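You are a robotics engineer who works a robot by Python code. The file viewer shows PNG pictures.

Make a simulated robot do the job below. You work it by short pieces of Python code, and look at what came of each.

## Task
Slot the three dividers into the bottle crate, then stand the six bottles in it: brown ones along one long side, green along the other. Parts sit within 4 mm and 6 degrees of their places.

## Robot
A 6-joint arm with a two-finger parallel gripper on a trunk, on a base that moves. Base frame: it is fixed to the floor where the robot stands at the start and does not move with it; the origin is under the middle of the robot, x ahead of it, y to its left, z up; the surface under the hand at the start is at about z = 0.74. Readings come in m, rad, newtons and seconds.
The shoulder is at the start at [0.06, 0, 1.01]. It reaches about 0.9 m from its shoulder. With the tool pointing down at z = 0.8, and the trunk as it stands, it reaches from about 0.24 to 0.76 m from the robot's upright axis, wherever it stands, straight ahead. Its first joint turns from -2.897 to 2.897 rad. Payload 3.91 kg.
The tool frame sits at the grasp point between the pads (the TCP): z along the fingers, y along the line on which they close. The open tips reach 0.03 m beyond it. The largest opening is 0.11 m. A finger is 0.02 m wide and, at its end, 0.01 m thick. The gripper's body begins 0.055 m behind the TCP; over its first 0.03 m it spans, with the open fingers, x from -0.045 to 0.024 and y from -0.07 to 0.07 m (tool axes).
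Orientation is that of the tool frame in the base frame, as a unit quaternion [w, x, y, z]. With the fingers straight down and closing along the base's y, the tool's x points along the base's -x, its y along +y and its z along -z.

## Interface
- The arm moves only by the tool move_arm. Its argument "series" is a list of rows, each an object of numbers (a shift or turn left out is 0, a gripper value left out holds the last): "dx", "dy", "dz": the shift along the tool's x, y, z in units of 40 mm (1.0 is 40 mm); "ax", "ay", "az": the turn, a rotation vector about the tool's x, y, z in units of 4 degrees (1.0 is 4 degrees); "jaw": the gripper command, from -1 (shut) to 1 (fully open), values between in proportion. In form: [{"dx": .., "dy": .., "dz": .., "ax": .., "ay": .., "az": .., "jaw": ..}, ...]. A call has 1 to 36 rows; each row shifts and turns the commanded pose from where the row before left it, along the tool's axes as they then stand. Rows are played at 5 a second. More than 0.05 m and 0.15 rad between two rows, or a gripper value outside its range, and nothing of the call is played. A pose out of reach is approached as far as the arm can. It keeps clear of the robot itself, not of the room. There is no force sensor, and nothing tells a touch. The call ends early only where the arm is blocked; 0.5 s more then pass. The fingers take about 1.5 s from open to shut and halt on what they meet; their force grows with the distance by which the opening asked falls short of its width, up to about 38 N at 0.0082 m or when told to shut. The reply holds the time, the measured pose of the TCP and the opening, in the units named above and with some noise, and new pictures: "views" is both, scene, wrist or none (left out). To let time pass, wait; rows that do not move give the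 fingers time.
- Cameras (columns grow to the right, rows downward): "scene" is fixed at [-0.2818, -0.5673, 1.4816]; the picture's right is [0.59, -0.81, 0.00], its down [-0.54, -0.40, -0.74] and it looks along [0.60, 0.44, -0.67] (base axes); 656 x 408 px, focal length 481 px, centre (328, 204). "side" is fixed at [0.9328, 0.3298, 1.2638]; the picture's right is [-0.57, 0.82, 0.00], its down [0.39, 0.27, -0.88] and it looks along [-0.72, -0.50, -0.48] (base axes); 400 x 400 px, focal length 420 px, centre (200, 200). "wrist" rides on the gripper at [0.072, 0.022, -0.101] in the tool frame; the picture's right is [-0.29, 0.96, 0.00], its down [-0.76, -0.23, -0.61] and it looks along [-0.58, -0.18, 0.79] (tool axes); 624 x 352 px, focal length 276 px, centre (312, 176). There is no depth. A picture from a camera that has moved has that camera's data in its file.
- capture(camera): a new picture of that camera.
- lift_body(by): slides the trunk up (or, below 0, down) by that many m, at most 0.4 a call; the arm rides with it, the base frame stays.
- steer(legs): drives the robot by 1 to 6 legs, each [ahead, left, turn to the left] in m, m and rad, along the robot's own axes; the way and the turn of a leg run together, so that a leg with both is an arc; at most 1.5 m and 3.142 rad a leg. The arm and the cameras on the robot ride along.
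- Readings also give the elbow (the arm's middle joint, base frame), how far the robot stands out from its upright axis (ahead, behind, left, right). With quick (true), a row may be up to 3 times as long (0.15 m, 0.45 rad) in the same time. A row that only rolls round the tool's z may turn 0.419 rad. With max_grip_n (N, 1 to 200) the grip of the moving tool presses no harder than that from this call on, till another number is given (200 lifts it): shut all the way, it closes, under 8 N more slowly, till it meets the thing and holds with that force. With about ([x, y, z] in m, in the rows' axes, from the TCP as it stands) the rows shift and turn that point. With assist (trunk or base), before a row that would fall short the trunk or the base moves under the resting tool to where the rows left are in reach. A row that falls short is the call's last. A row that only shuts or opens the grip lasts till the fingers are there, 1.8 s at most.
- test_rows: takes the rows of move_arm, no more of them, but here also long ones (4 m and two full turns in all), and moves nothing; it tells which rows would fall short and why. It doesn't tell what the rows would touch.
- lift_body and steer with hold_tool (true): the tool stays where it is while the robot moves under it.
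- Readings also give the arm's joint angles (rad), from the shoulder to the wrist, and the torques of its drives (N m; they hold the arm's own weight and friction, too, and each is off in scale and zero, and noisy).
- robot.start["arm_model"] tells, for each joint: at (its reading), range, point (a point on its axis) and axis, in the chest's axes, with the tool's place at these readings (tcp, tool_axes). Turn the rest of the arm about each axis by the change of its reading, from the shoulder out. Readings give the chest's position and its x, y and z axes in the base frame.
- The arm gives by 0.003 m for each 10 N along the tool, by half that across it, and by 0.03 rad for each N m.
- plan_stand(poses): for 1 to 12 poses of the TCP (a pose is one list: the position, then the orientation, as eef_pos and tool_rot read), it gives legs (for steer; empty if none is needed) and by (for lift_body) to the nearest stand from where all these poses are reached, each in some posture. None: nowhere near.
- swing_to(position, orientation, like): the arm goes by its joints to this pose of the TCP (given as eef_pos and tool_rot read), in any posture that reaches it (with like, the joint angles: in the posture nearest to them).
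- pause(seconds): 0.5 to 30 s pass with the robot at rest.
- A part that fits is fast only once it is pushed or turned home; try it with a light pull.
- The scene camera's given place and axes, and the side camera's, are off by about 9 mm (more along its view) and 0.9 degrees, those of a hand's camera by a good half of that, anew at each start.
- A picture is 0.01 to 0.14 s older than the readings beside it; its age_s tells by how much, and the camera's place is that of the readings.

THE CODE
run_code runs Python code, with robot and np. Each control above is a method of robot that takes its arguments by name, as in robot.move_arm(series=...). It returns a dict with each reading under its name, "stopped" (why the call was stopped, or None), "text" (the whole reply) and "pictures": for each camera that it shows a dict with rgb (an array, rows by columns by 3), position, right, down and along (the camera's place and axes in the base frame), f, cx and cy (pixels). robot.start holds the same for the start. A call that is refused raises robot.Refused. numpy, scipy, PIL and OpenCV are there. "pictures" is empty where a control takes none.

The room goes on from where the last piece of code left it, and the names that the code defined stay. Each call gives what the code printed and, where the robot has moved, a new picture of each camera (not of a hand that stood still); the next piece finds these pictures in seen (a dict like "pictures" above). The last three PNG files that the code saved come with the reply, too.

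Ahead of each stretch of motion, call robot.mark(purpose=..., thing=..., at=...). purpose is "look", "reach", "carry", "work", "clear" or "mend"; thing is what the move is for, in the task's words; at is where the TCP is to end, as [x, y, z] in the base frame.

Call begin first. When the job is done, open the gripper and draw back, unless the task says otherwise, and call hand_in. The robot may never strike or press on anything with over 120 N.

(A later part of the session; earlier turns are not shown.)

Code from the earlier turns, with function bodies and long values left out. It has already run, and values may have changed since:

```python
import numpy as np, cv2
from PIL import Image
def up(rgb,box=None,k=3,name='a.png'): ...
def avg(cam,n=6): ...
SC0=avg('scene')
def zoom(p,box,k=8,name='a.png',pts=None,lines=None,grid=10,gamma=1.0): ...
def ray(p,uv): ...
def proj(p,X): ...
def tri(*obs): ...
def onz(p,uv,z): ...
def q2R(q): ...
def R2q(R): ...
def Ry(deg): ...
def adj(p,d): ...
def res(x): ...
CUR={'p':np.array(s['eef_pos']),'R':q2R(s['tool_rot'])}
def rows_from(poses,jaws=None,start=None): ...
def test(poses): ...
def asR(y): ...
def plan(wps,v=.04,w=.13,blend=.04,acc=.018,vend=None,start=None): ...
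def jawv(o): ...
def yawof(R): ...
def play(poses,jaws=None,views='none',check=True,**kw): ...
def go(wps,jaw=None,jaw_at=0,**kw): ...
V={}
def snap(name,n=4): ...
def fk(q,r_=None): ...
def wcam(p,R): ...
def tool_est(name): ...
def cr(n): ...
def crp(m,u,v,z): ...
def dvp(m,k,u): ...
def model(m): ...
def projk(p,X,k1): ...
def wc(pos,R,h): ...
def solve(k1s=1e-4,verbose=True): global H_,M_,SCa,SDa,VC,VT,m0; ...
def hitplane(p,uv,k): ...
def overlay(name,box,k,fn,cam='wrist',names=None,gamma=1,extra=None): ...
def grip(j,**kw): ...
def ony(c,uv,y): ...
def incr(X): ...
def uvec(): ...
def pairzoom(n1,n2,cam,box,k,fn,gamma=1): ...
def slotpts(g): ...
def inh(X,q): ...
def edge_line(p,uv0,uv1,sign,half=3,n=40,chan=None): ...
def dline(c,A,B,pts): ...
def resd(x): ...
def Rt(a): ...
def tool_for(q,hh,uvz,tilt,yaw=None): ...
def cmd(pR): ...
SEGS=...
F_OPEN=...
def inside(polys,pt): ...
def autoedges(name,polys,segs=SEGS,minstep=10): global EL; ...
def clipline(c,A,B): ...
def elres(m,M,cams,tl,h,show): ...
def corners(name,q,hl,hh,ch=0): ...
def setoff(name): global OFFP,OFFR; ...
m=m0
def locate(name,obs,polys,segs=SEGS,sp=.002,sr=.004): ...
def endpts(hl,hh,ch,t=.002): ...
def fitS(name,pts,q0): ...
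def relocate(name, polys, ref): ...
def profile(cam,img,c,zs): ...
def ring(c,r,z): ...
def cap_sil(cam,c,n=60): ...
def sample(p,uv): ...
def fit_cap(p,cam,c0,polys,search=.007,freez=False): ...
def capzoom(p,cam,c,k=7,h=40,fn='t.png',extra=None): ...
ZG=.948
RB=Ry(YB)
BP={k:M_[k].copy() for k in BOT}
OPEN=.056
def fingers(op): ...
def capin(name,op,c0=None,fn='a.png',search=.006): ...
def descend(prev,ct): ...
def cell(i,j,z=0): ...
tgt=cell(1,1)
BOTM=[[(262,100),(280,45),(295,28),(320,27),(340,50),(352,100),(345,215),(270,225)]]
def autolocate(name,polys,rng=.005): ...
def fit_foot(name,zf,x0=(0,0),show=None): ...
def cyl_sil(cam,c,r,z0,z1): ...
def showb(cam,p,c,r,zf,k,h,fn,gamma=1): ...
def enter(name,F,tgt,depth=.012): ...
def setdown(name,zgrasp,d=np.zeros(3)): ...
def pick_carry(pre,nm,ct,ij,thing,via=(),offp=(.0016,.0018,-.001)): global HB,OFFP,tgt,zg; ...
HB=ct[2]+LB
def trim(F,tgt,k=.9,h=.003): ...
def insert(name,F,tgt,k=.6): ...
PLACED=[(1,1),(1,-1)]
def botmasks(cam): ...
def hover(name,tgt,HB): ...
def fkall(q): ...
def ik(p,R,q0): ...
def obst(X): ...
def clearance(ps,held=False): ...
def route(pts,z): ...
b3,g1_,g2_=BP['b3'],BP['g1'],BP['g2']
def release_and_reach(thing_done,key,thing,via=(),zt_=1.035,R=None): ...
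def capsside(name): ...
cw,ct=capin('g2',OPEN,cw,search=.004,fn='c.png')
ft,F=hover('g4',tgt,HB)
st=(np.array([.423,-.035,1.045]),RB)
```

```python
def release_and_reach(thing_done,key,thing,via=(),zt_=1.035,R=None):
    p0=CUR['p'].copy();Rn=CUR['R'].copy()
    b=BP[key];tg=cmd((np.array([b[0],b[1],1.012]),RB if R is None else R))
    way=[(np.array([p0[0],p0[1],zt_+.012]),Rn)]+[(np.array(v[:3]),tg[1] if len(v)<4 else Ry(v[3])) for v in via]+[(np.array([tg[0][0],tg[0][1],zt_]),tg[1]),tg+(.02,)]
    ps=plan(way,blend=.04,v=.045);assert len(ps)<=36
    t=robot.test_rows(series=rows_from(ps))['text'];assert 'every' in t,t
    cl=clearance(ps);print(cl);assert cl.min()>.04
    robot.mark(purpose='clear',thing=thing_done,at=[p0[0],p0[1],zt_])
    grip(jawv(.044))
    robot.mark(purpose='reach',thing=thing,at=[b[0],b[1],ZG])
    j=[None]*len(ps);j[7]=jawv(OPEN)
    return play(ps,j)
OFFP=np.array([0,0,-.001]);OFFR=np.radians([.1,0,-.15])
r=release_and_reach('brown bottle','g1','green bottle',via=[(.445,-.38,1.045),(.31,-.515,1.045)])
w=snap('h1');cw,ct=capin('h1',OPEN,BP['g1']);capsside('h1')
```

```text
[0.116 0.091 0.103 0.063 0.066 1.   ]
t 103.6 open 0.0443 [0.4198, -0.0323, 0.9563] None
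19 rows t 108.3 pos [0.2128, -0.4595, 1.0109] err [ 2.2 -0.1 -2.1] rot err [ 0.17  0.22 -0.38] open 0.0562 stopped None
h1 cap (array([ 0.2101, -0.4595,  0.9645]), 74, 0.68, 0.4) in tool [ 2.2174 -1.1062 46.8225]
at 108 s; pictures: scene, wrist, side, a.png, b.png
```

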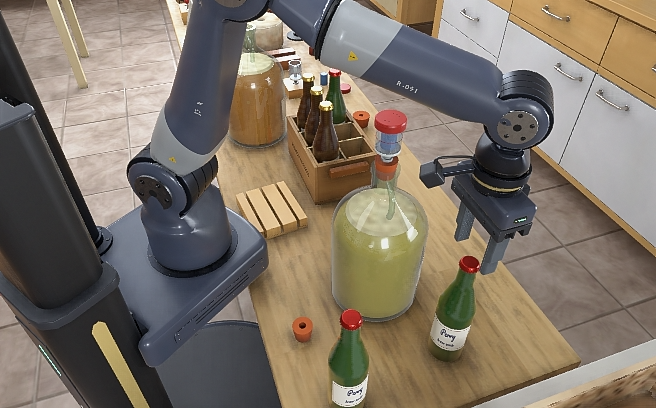

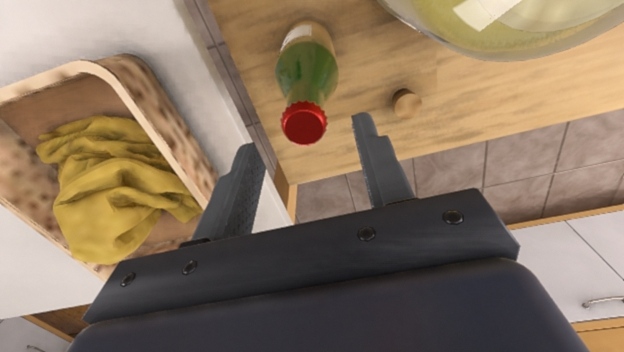

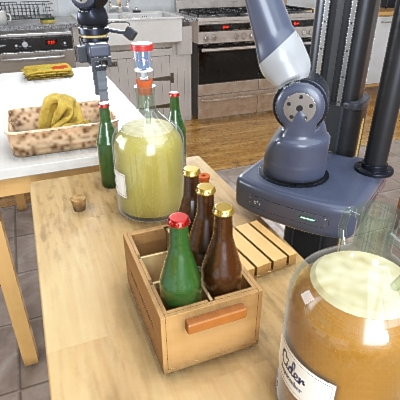

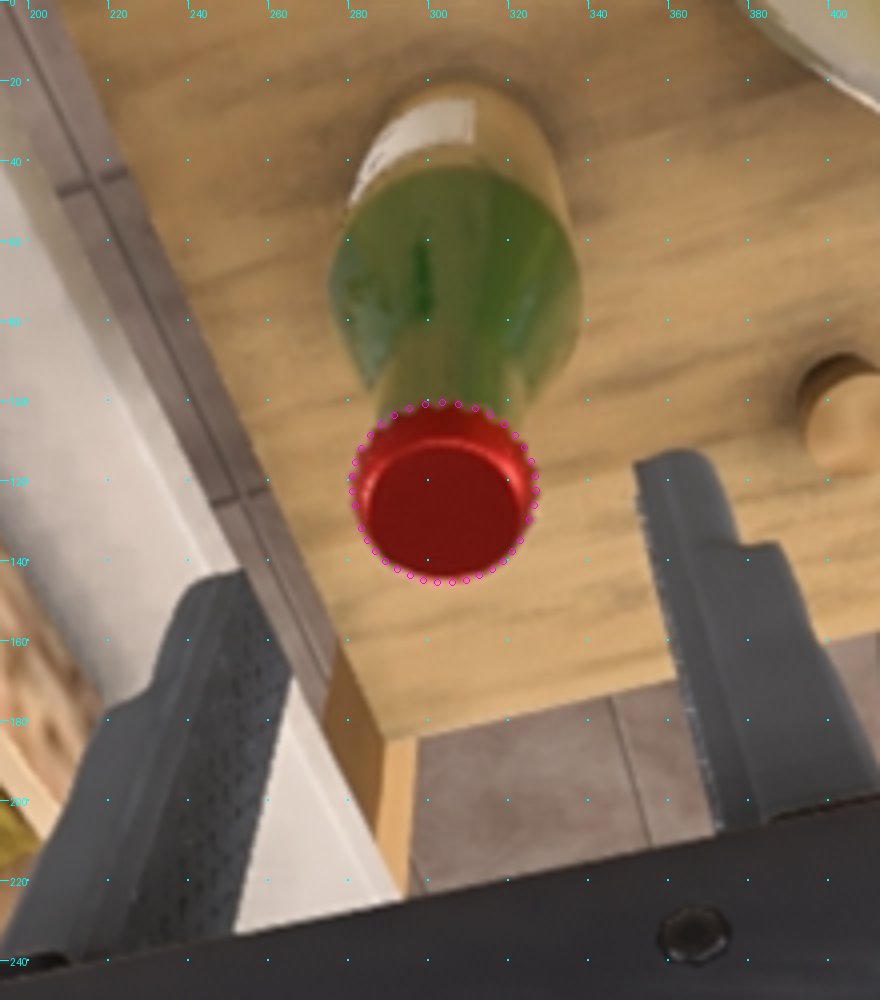

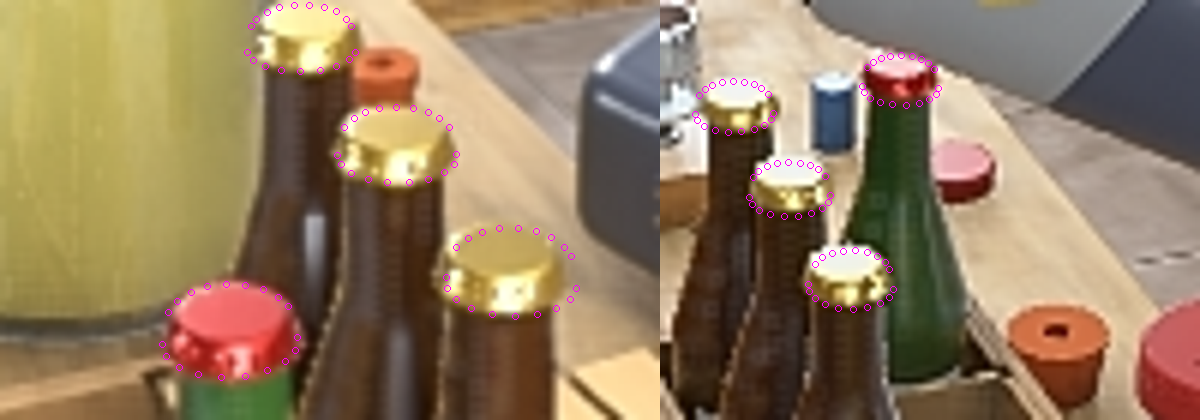

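```python
r=descend('h1',ct*.5)
w=snap('h2');cw,ct=capin('h2',OPEN,cw,search=.004,fn='c.png')
assert abs(ct[1])<.0025 and abs(ct[0])<.004
ft,F=pick_carry('h2','h4',ct,(0,-1),'green bottle',via=[(.40,-.46)],offp=(.0023,-.001,0))
```

```text
4 rows t 109.6 pos [0.2075, -0.4581, 0.9508] err [-1.9  1.2  0.3] rot err [ 0.17  0.22 -0.38] open 0.0562 stopped None
h2 cap (array([ 0.2093, -0.4592,  0.9645]), 76, 0.81, 0.16) in tool [ -1.4429   0.3364 -13.629 ]
t 110.3 open 0.0281 [0.2077, -0.4584, 0.951] None
26 rows t 116.5 pos [0.515, -0.0156, 1.0713] err [ 0.1 -0.1 -0.2] rot err [ 0.02  0.14 -0.38] open 0.028 stopped None
[-0.13, -17.43, 0.4, -8.4, 0.01, 0.08, -0.2]
h4 cost 18.9 d [-1.1 -0.5  0.3  4.6 -1.5  1. ] sd [0.69 0.92 0.32 3.8  2.88 1.47] {'em--Di': 15, 'Dism---': 7, 'CoDo': 18, 'DoBo': 14, 'BoAo': 12, 'x++0x++1': 7, 'x+-0x+-1': 10, 'x-+0x-+1': 4, 'x--0x--1': 5}
h4 foot in tool [-0.8089  1.4119] rms 0.29 score 60
foot minus cell (u,v,z) mm [ 0.6375  3.183  10.3815]
at 117 s; pictures: scene, wrist, side, c.png, a.png, b.png
```

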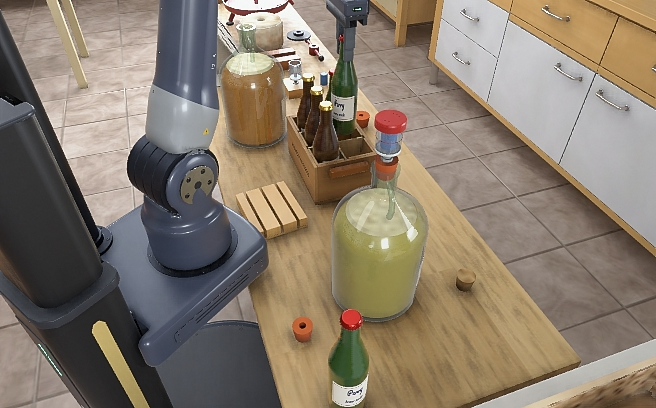

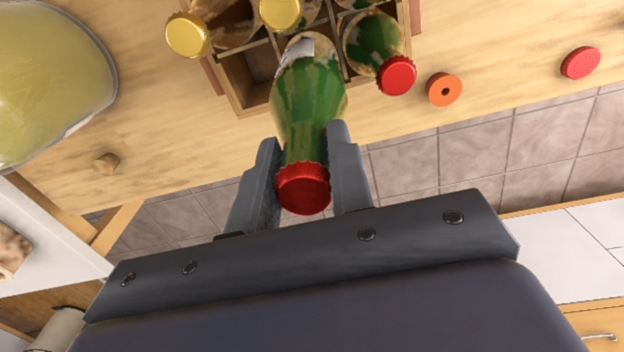

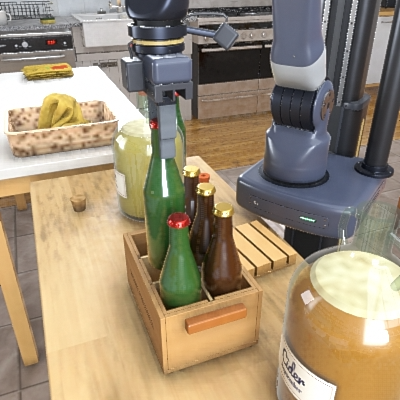

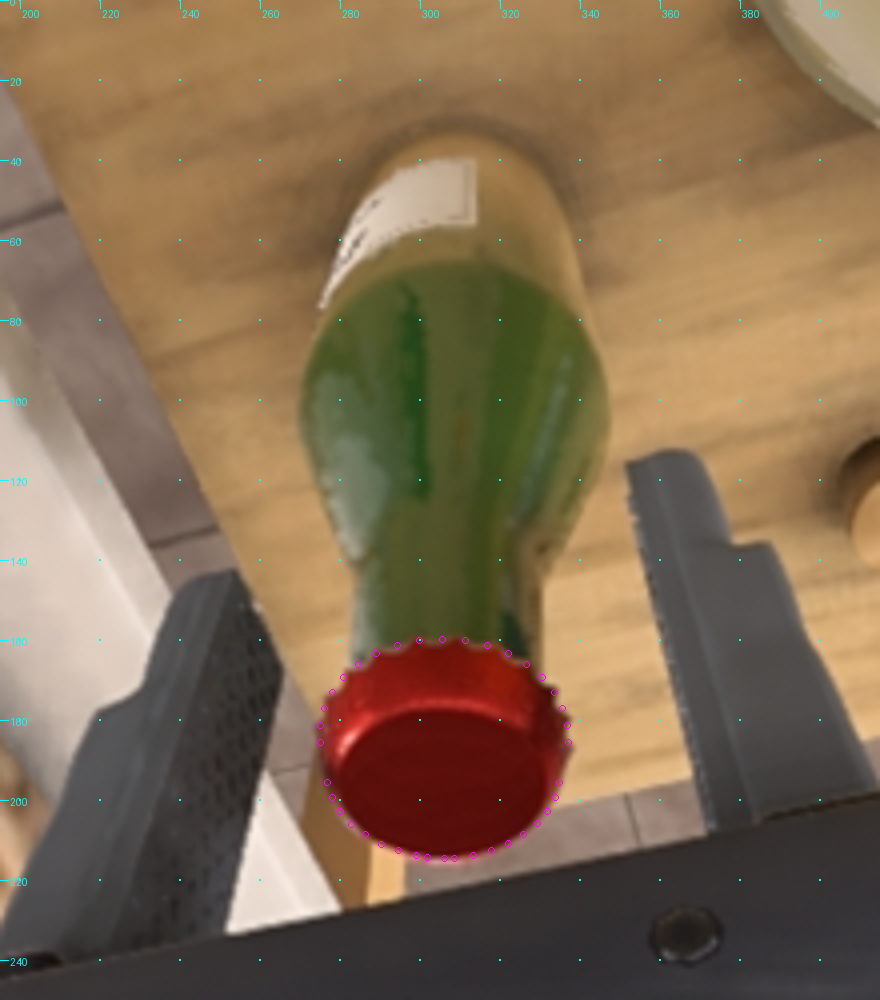

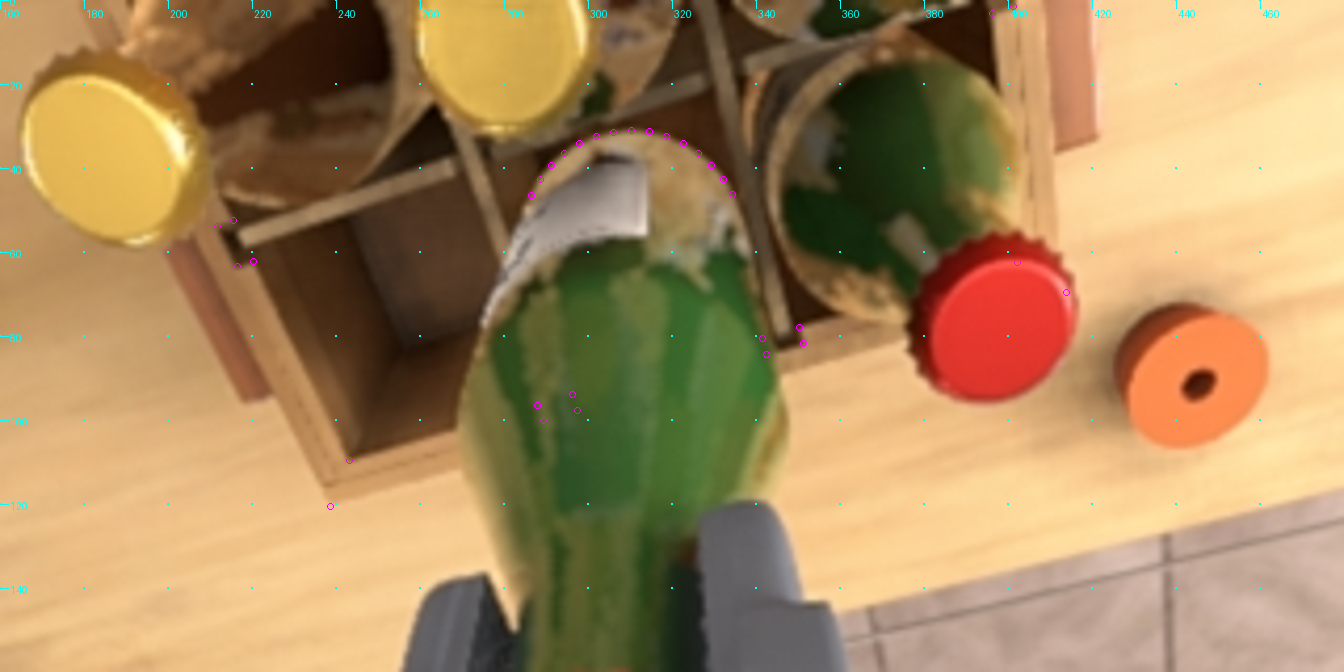

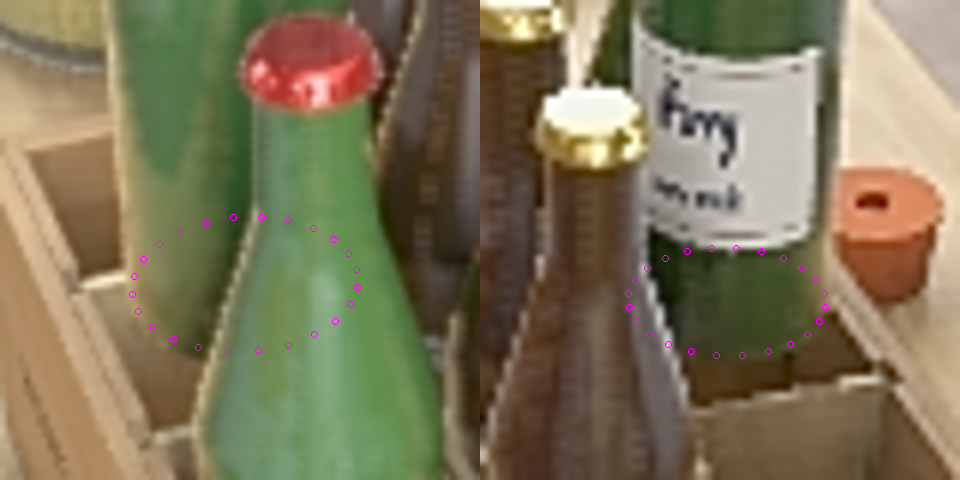

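```python
r=trim(F,tgt,k=.6,h=.004);snap('h5');ft,F=hover('h5',tgt,HB)
```

```text
1 rows t 117.1 pos [0.5183, -0.0186, 1.065] err [ 2.  -1.7 -0.1] rot err [ 0.02  0.14 -0.38] open 0.028 stopped None
h5 cost 21.4 d [-0.8 -0.2 -0.3  4.3 -1.4  1.2] sd [0.65 0.84 0.3  3.61 2.8  1.44] {'em--Di': 15, 'Dism---': 8, 'CoDo': 19, 'DoBo': 15, 'BoAo': 11, 'x++0x++1': 8, 'x+-0x+-1': 10, 'x-+0x-+1': 5, 'x--0x--1': 6}
h5 foot in tool [-0.832   1.3896] rms 0.3 score 60
foot minus cell (u,v,z) mm [-0.3614  0.4671  3.0647]
at 117 s; pictures: scene, wrist, side, a.png, b.png
```

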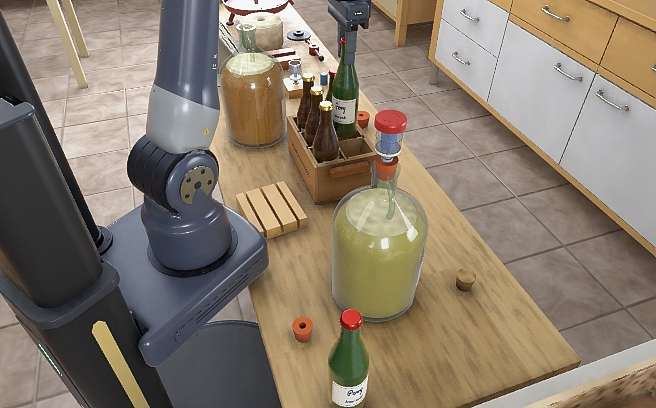

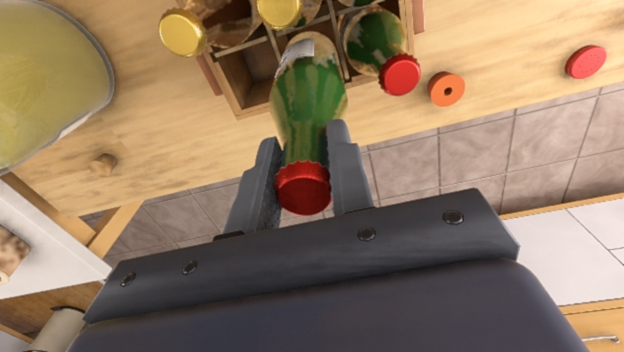

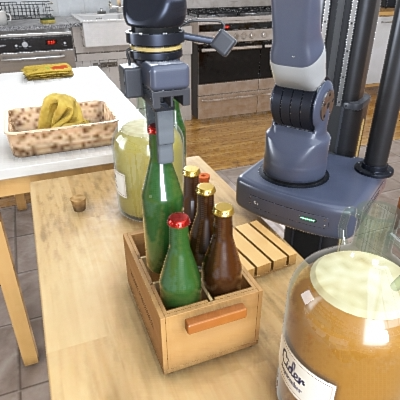

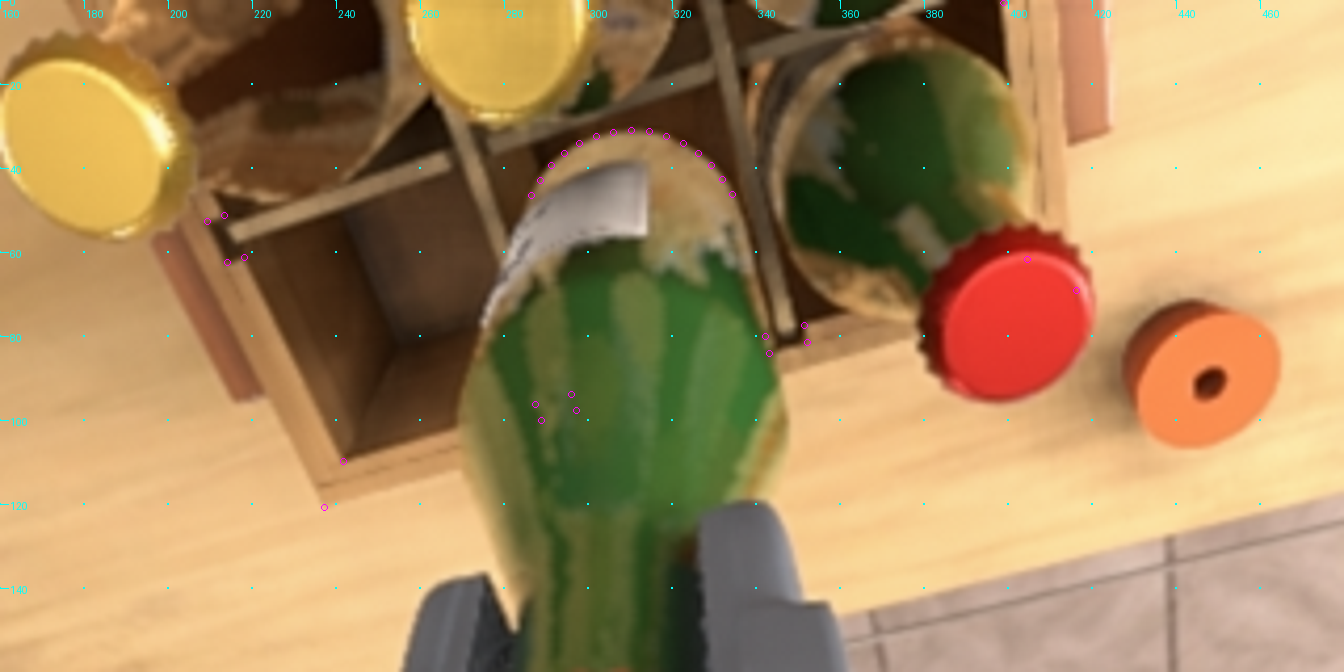

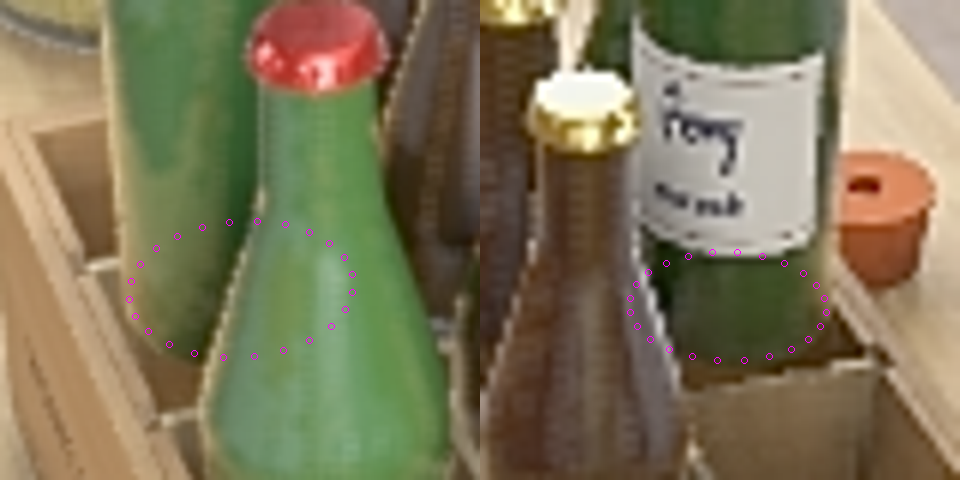

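```python
r=insert('h5',F,tgt,k=0);w=snap('h6');PLACED.append((0,-1))
p0=CUR['p'].copy()
for via in ([(.40,-.13,1.19),(.17,-.29,1.19)],[(.44,-.39,1.045),(.29,-.51,1.045),(.13,-.48,1.045)]):
    ps=plan([([p0[0],p0[1],1.047],RB)]+[(v,RB) for v in via]+[([*g2_[:2],1.05],RB),([*g2_[:2],1.012],RB,.02)],blend=.04,v=.045)
    print(len(ps),clearance(ps),clearance(ps,False).min(),min(obst(p+R[:,2]*.03)-.045 for p,R in ps),robot.test_rows(series=rows_from(ps))['text'])
```

```text
3 rows t 117.9 pos [0.5173, -0.0172, 1.0493] err [ 1.  -0.3  0.2] rot err [ 0.02  0.14 -0.38] open 0.028 stopped None
lag 0.00036465021183329505 [-0.85 -0.16  0.19 -0.17 -0.05 -0.01  0.11]
7 rows t 119.5 pos [0.5166, -0.0163, 0.9609] err [0.3 0.6 1.5] rot err [-0.01  0.03 -0.38] open 0.028 stopped None
[ 0.09  4.02  0.31  3.62 -0.33 -0.17  0.1 ] above grasp 0.010022223033297362
21 [0.203 0.165 0.107 0.055 0.17  1.   ] 0.055 -0.0079738187410031 every row is in reach
25 [0.124 0.095 0.132 0.099 0.061 1.   ] 0.061 0.08842350531523373 every row is in reach
at 120 s; pictures: scene, wrist, side
```

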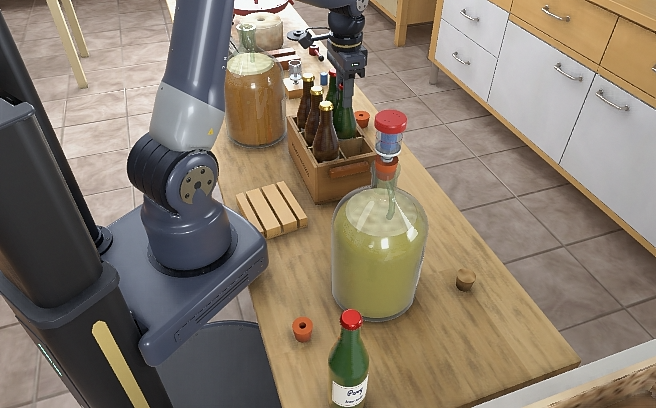

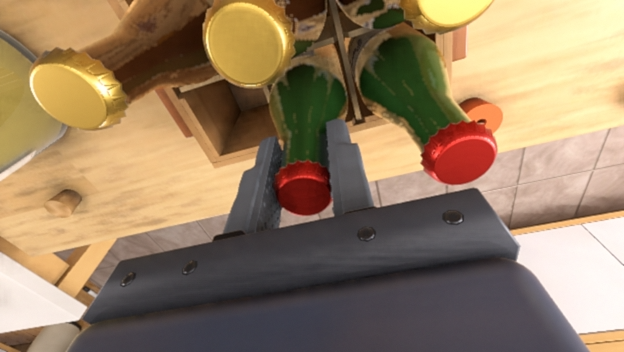

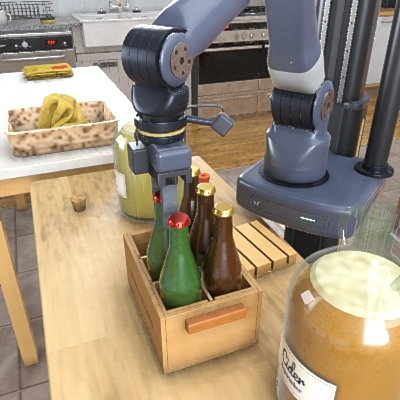

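```python
OFFP=np.array([0,0,-.001]);OFFR=np.radians([.1,.1,-.25])
r=release_and_reach('green bottle','g2','green bottle',via=[(.44,-.39,1.045),(.29,-.51,1.045),(.13,-.48,1.045)])
w=snap('i1');cw,ct=capin('i1',OPEN,BP['g2']);capsside('i1')
```

```text
[0.124 0.095 0.132 0.099 0.06  1.   ]
t 120.1 open 0.0442 [0.5153, -0.0172, 0.9589] None
24 rows t 125.9 pos [0.029, -0.3761, 1.0149] err [0.  1.2 1.9] rot err [ 0.46  0.11 -0.48] open 0.0562 stopped None
i1 cap (array([ 0.0284, -0.3758,  0.9645]), 74, 0.81, 0.62) in tool [ 1.266   0.2735 50.2181]
at 126 s; pictures: scene, wrist, side, a.png, b.png
```

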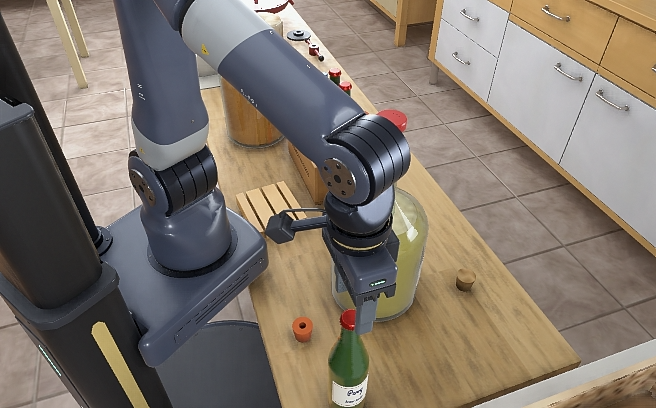

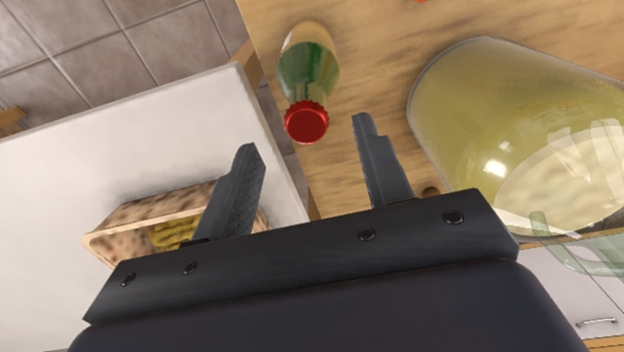

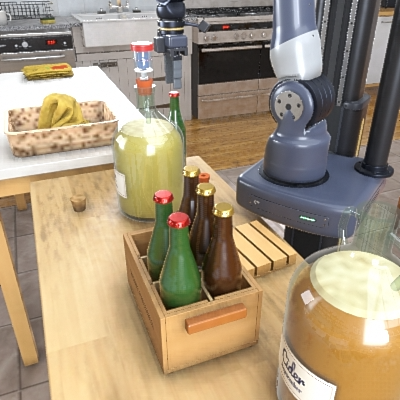

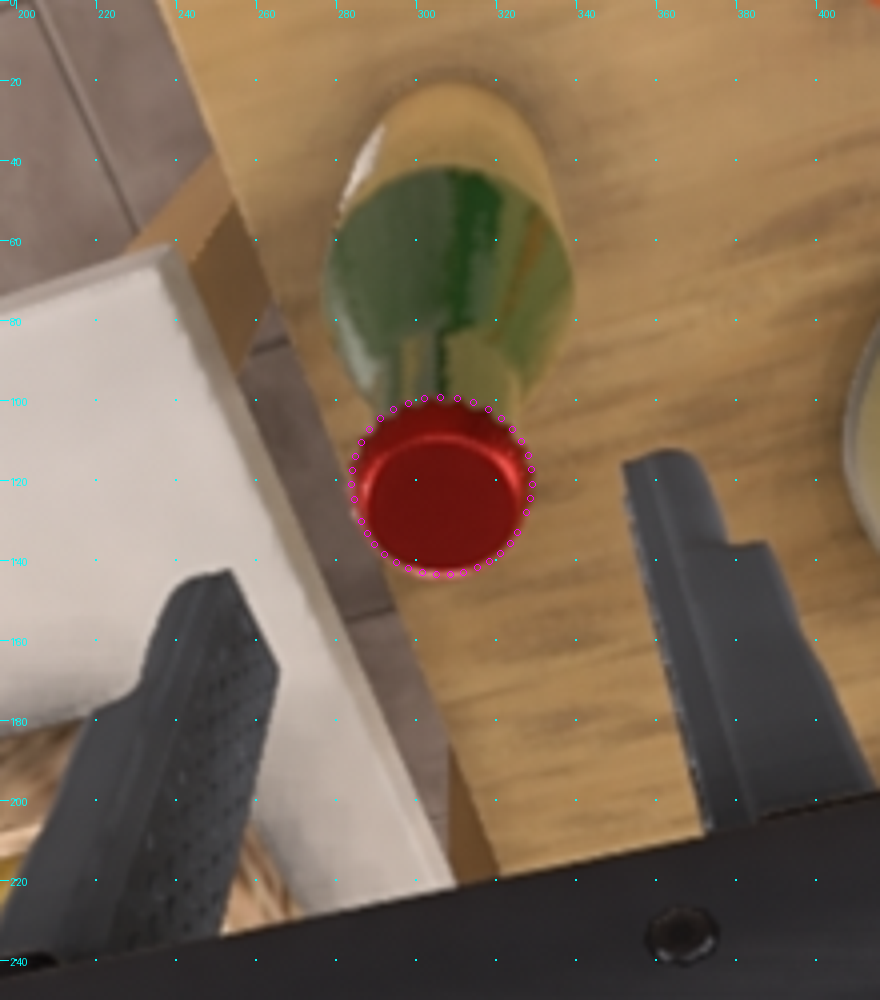

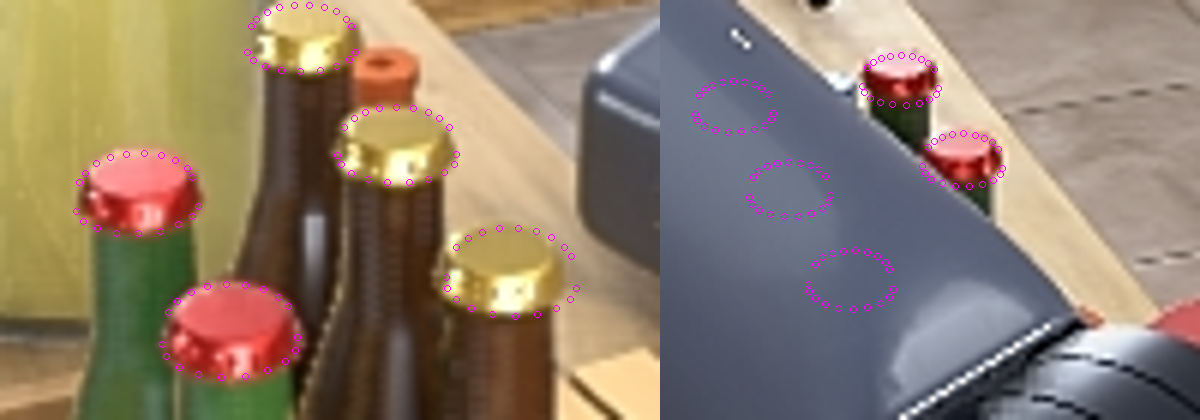

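```python
via=[(.19,-.475),(.39,-.44)]
cl=clearance(plan(route([g2_[:2]]+via+[cell(-1,-1)[:2]],1.09),start=(np.r_[g2_[:2],.948],RB),blend=.035),True);print(cl);assert cl.min()>.045
r=descend('i1',ct*.3)
w=snap('i2');cw,ct=capin('i2',OPEN,cw,search=.004,fn='c.png')
assert abs(ct[1])<.0025 and abs(ct[0])<.004
ft,F=pick_carry('i2','i4',ct,(-1,-1),'green bottle',via=via,offp=(.001,0,0))
```

```text
[0.139 0.122 0.116 0.071 0.071 0.058]
4 rows t 127.0 pos [0.0288, -0.3749, 0.9454] err [ 0.1  2.1 -1.7] rot err [ 0.46  0.11 -0.48] open 0.0562 stopped None
i2 cap (array([ 0.0284, -0.3758,  0.9645]), 57, 0.91, 0.14) in tool [  0.1871   0.1666 -19.2924]
t 128.0 open 0.0314 [0.0289, -0.3747, 0.9452] None
29 rows t 134.8 pos [0.4826, -0.0741, 1.0641] err [ 2.5 -0.1 -1.7] rot err [ 0.46  0.11 -0.48] open 0.0314 stopped None
[0.12, -16.1, -0.66, -8.58, -0.01, 0.08, -0.2]
i4 cost 11.5 d [-0.5 -1.6 -2.2  0.6 -0.3  0.1] sd [0.58 0.57 0.47 2.4  2.41 1.62] {'em--Di': 4, 'CoDo': 10, 'DoBo': 9, 'x-+0x-+1': 5, 'x--0x--1': 10}
i4 foot in tool [ 0.3471 -0.0019] rms 0.46 score 60
foot minus cell (u,v,z) mm [ 0.7961 -0.0808  6.0232]
at 135 s; pictures: scene, wrist, side, c.png, a.png, b.png
```

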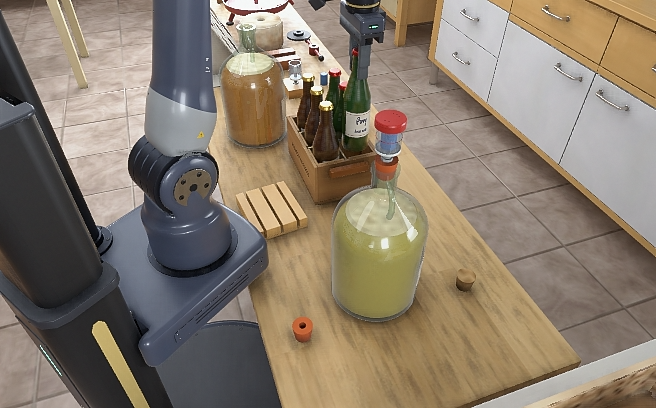

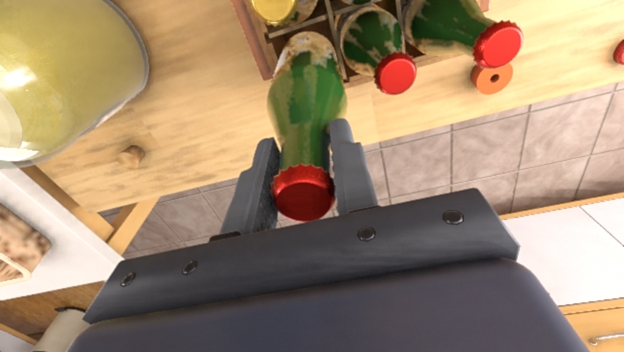

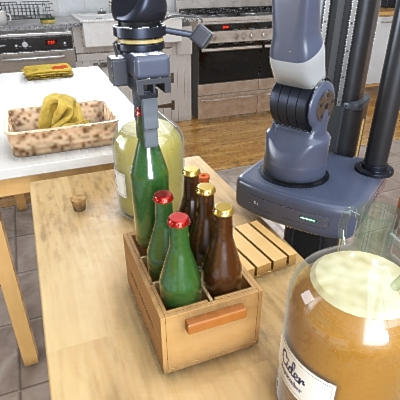

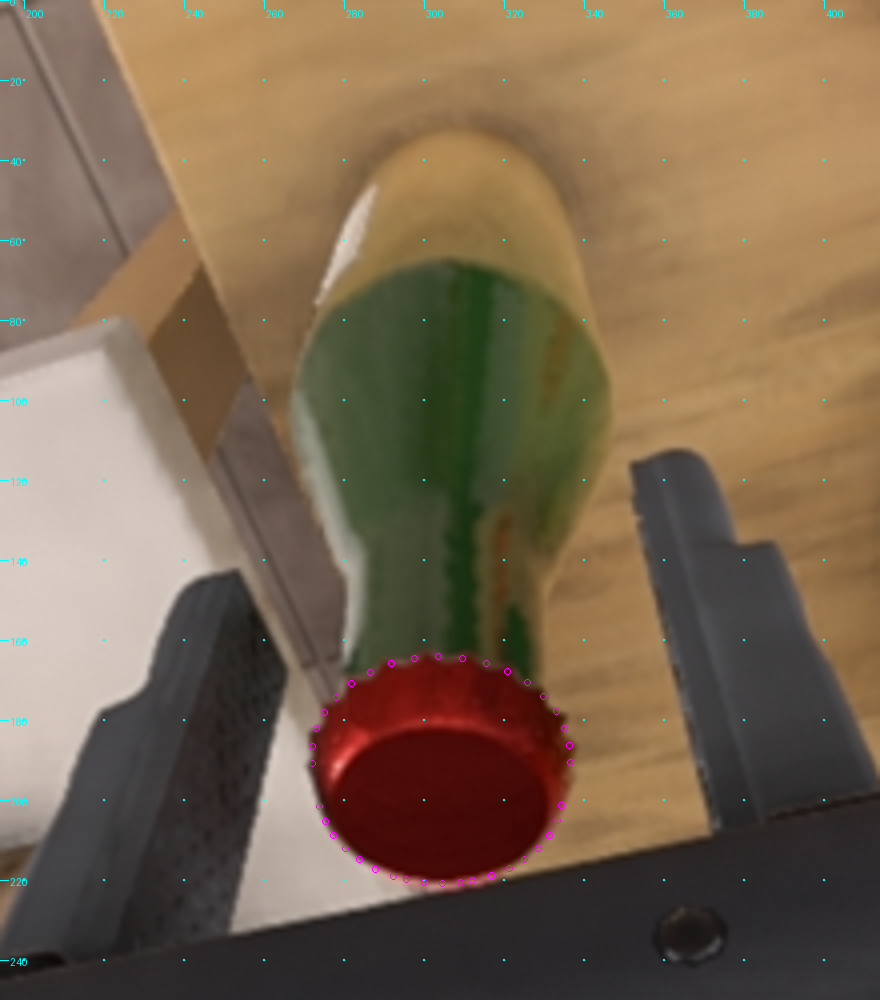

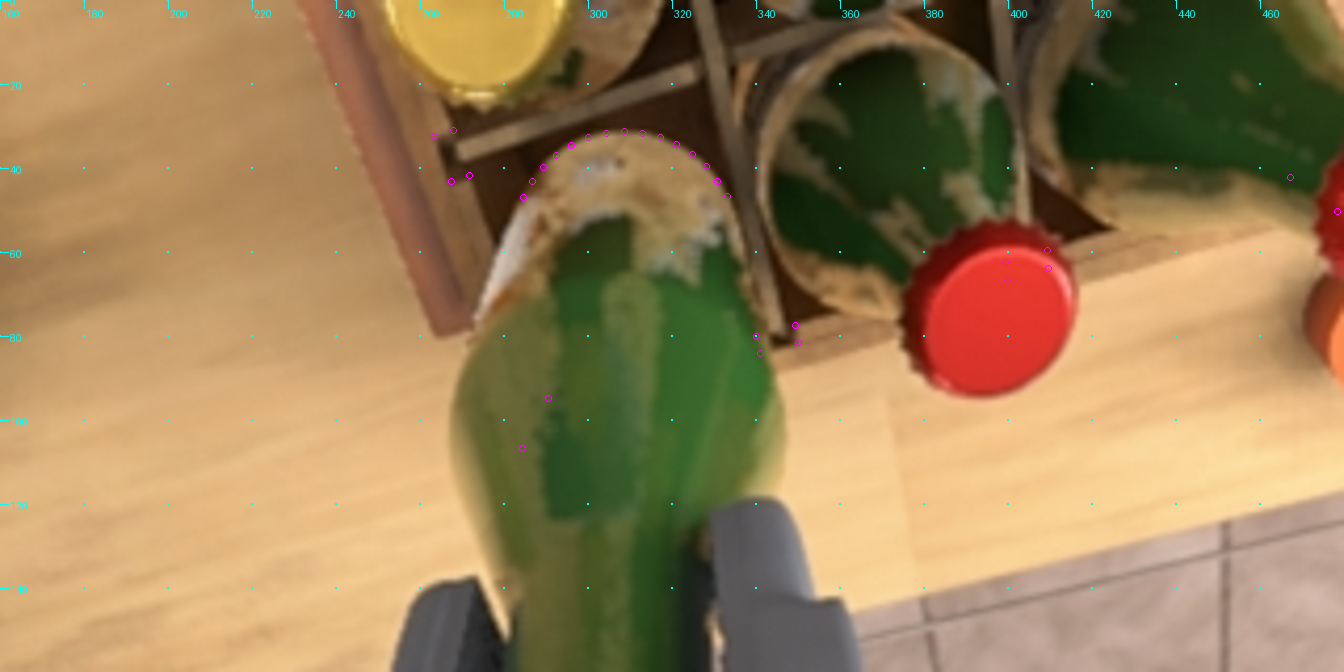

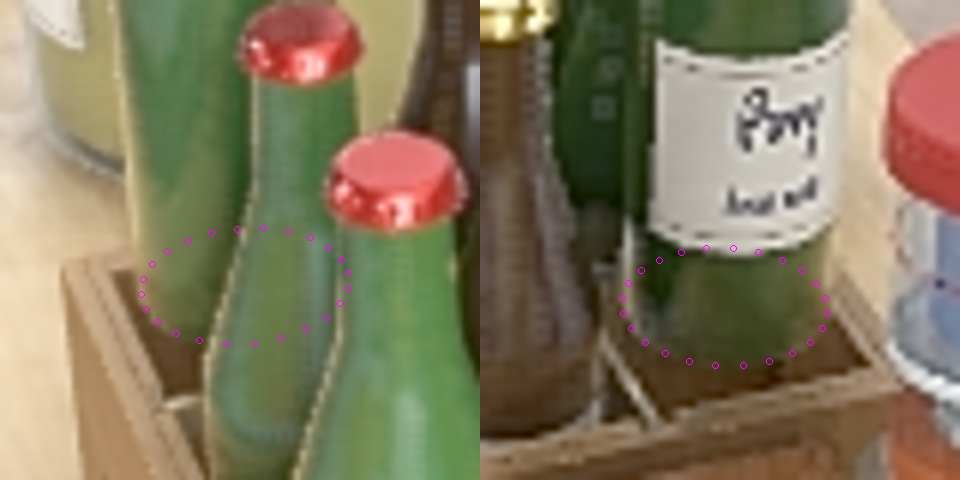

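```python
r=insert('i4',F,tgt,k=0);w=snap('i6');PLACED.append((-1,-1))
```

```text
3 rows t 135.8 pos [0.4811, -0.0744, 1.0461] err [ 1.  -0.4 -0.7] rot err [ 0.35  0.14 -0.48] open 0.0314 stopped None
lag 0.001023204700474123 [0.22 0.45 0.95 0.09 0.03 0.1  0.04]
7 rows t 137.5 pos [0.4809, -0.0736, 0.9555] err [ 0.8  0.4 -1.7] rot err [ 0.35  0.14 -0.48] open 0.0314 stopped None
[ 0.2   1.42  0.77  2.45  0.09 -0.17 -0.04] above grasp 0.010293359181641537
at 138 s; pictures: scene, wrist, side
```

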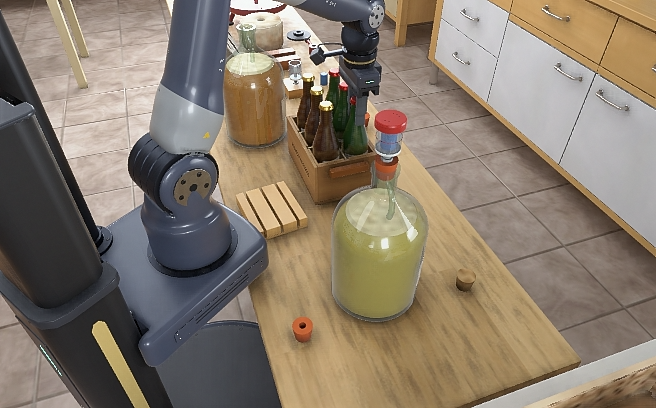

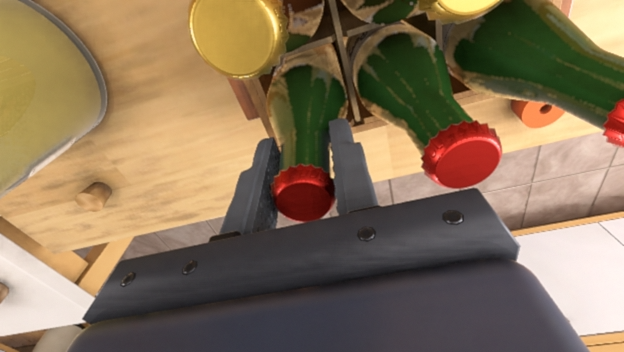

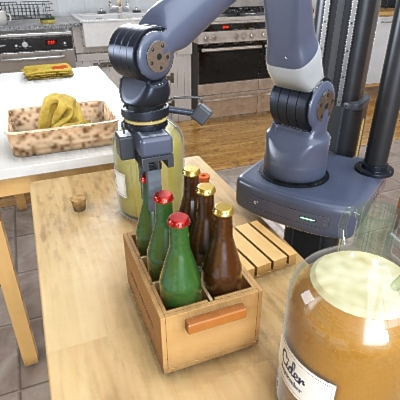

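```python
p0=CUR['p'].copy();Rn=CUR['R'].copy();end=np.array([.44,.01,1.14])
robot.mark(purpose='clear',thing='green bottle',at=end.tolist())
grip(jawv(.046))
ps=plan([([p0[0],p0[1],1.06],Rn),(end,Rn)],blend=.035,v=.04);j=[None]*len(ps);j[4]=1
r=play(ps,j);w=snap('z',6)
autolocate('z',F_OPEN+botmasks(wc(*tool_est('z'),H_)))
c=VC['z'];pts=[]
for ij in PLACED:
    c0=cell(*ij,.9745-m['H'])
    try:
        o=fit_cap(w,c,c0,F_OPEN,search=.005);oz=fit_cap(w,c,c0,F_OPEN,search=.005,freez=True)
        print(ij,'cap minus cell centre',((incr(o[0])-incr(c0))*1000).round(1),o[1:],'free z',((incr(oz[0])-incr(c0))*1000).round(1));pts+=list(proj(c,cap_sil(c,c0))[::3])
    except Exception as e: print(ij,e)
zoom(w,(150,0,480,220),4.2,'a.png',pts=pts,grid=0);capsside('z')
def both(a,b,fn):
    im=Image.fromarray(np.concatenate([a['rgb'],b['rgb']],1).astype(np.uint8));im.save(fn)
both(SC0,V['z']['scene'],'c.png')
```

```text
t 138.1 open 0.0465 [0.4812, -0.0746, 0.9543] None
8 rows t 140.3 pos [0.4415, 0.01, 1.1406] err [1.5 0.  0.6] rot err [ 0.46  0.11 -0.48] open 0.1095 stopped None
z cost 18.7 d [-0.6 -0.2  0.2  0.4 -0.9 -1.6] sd [0.71 0.7  0.48 2.3  2.38 1.61] {'sm++-sm+-+': 6, 'sm+--Ci': 7, 'AoCo': 37, 'CoDo': 6, 'DoBo': 13, 'BoAo': 18, 'x++0x++1': 10, 'x+-0x+-1': 8, 'x--0x--1': 9}
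(1, 1) cap minus cell centre [-3.4 -1.6  0. ] (71, 0.82, -0.12) free z [-3.8 -1.   1.9]
(1, -1) cap minus cell centre [ 1.1 -2.1  0. ] (16, 1.19, 0.37) free z [  46.7 -161.9 -280.5]
(0, 1) cap minus cell centre [ 0.7 -1.3  0. ] (70, 1.2, 0.35) free z [  0.7  -4.9 -10. ]
(-1, 1) cap minus cell centre [0.6 1.2 0. ] (71, 1.02, 0.35) free z [-0.7 -0.5 -4.5]
(0, -1) cap minus cell centre [-0.4  0.5  0. ] (74, 0.59, 0.1) free z [-0.6 -2.  -4.5]
(-1, -1) cap minus cell centre [-1.   0.3  0. ] (74, 0.62, 0.24) free z [-3.1 -4.  -7.5]
at 140 s; pictures: scene, wrist, side, a.png, b.png, c.png
```

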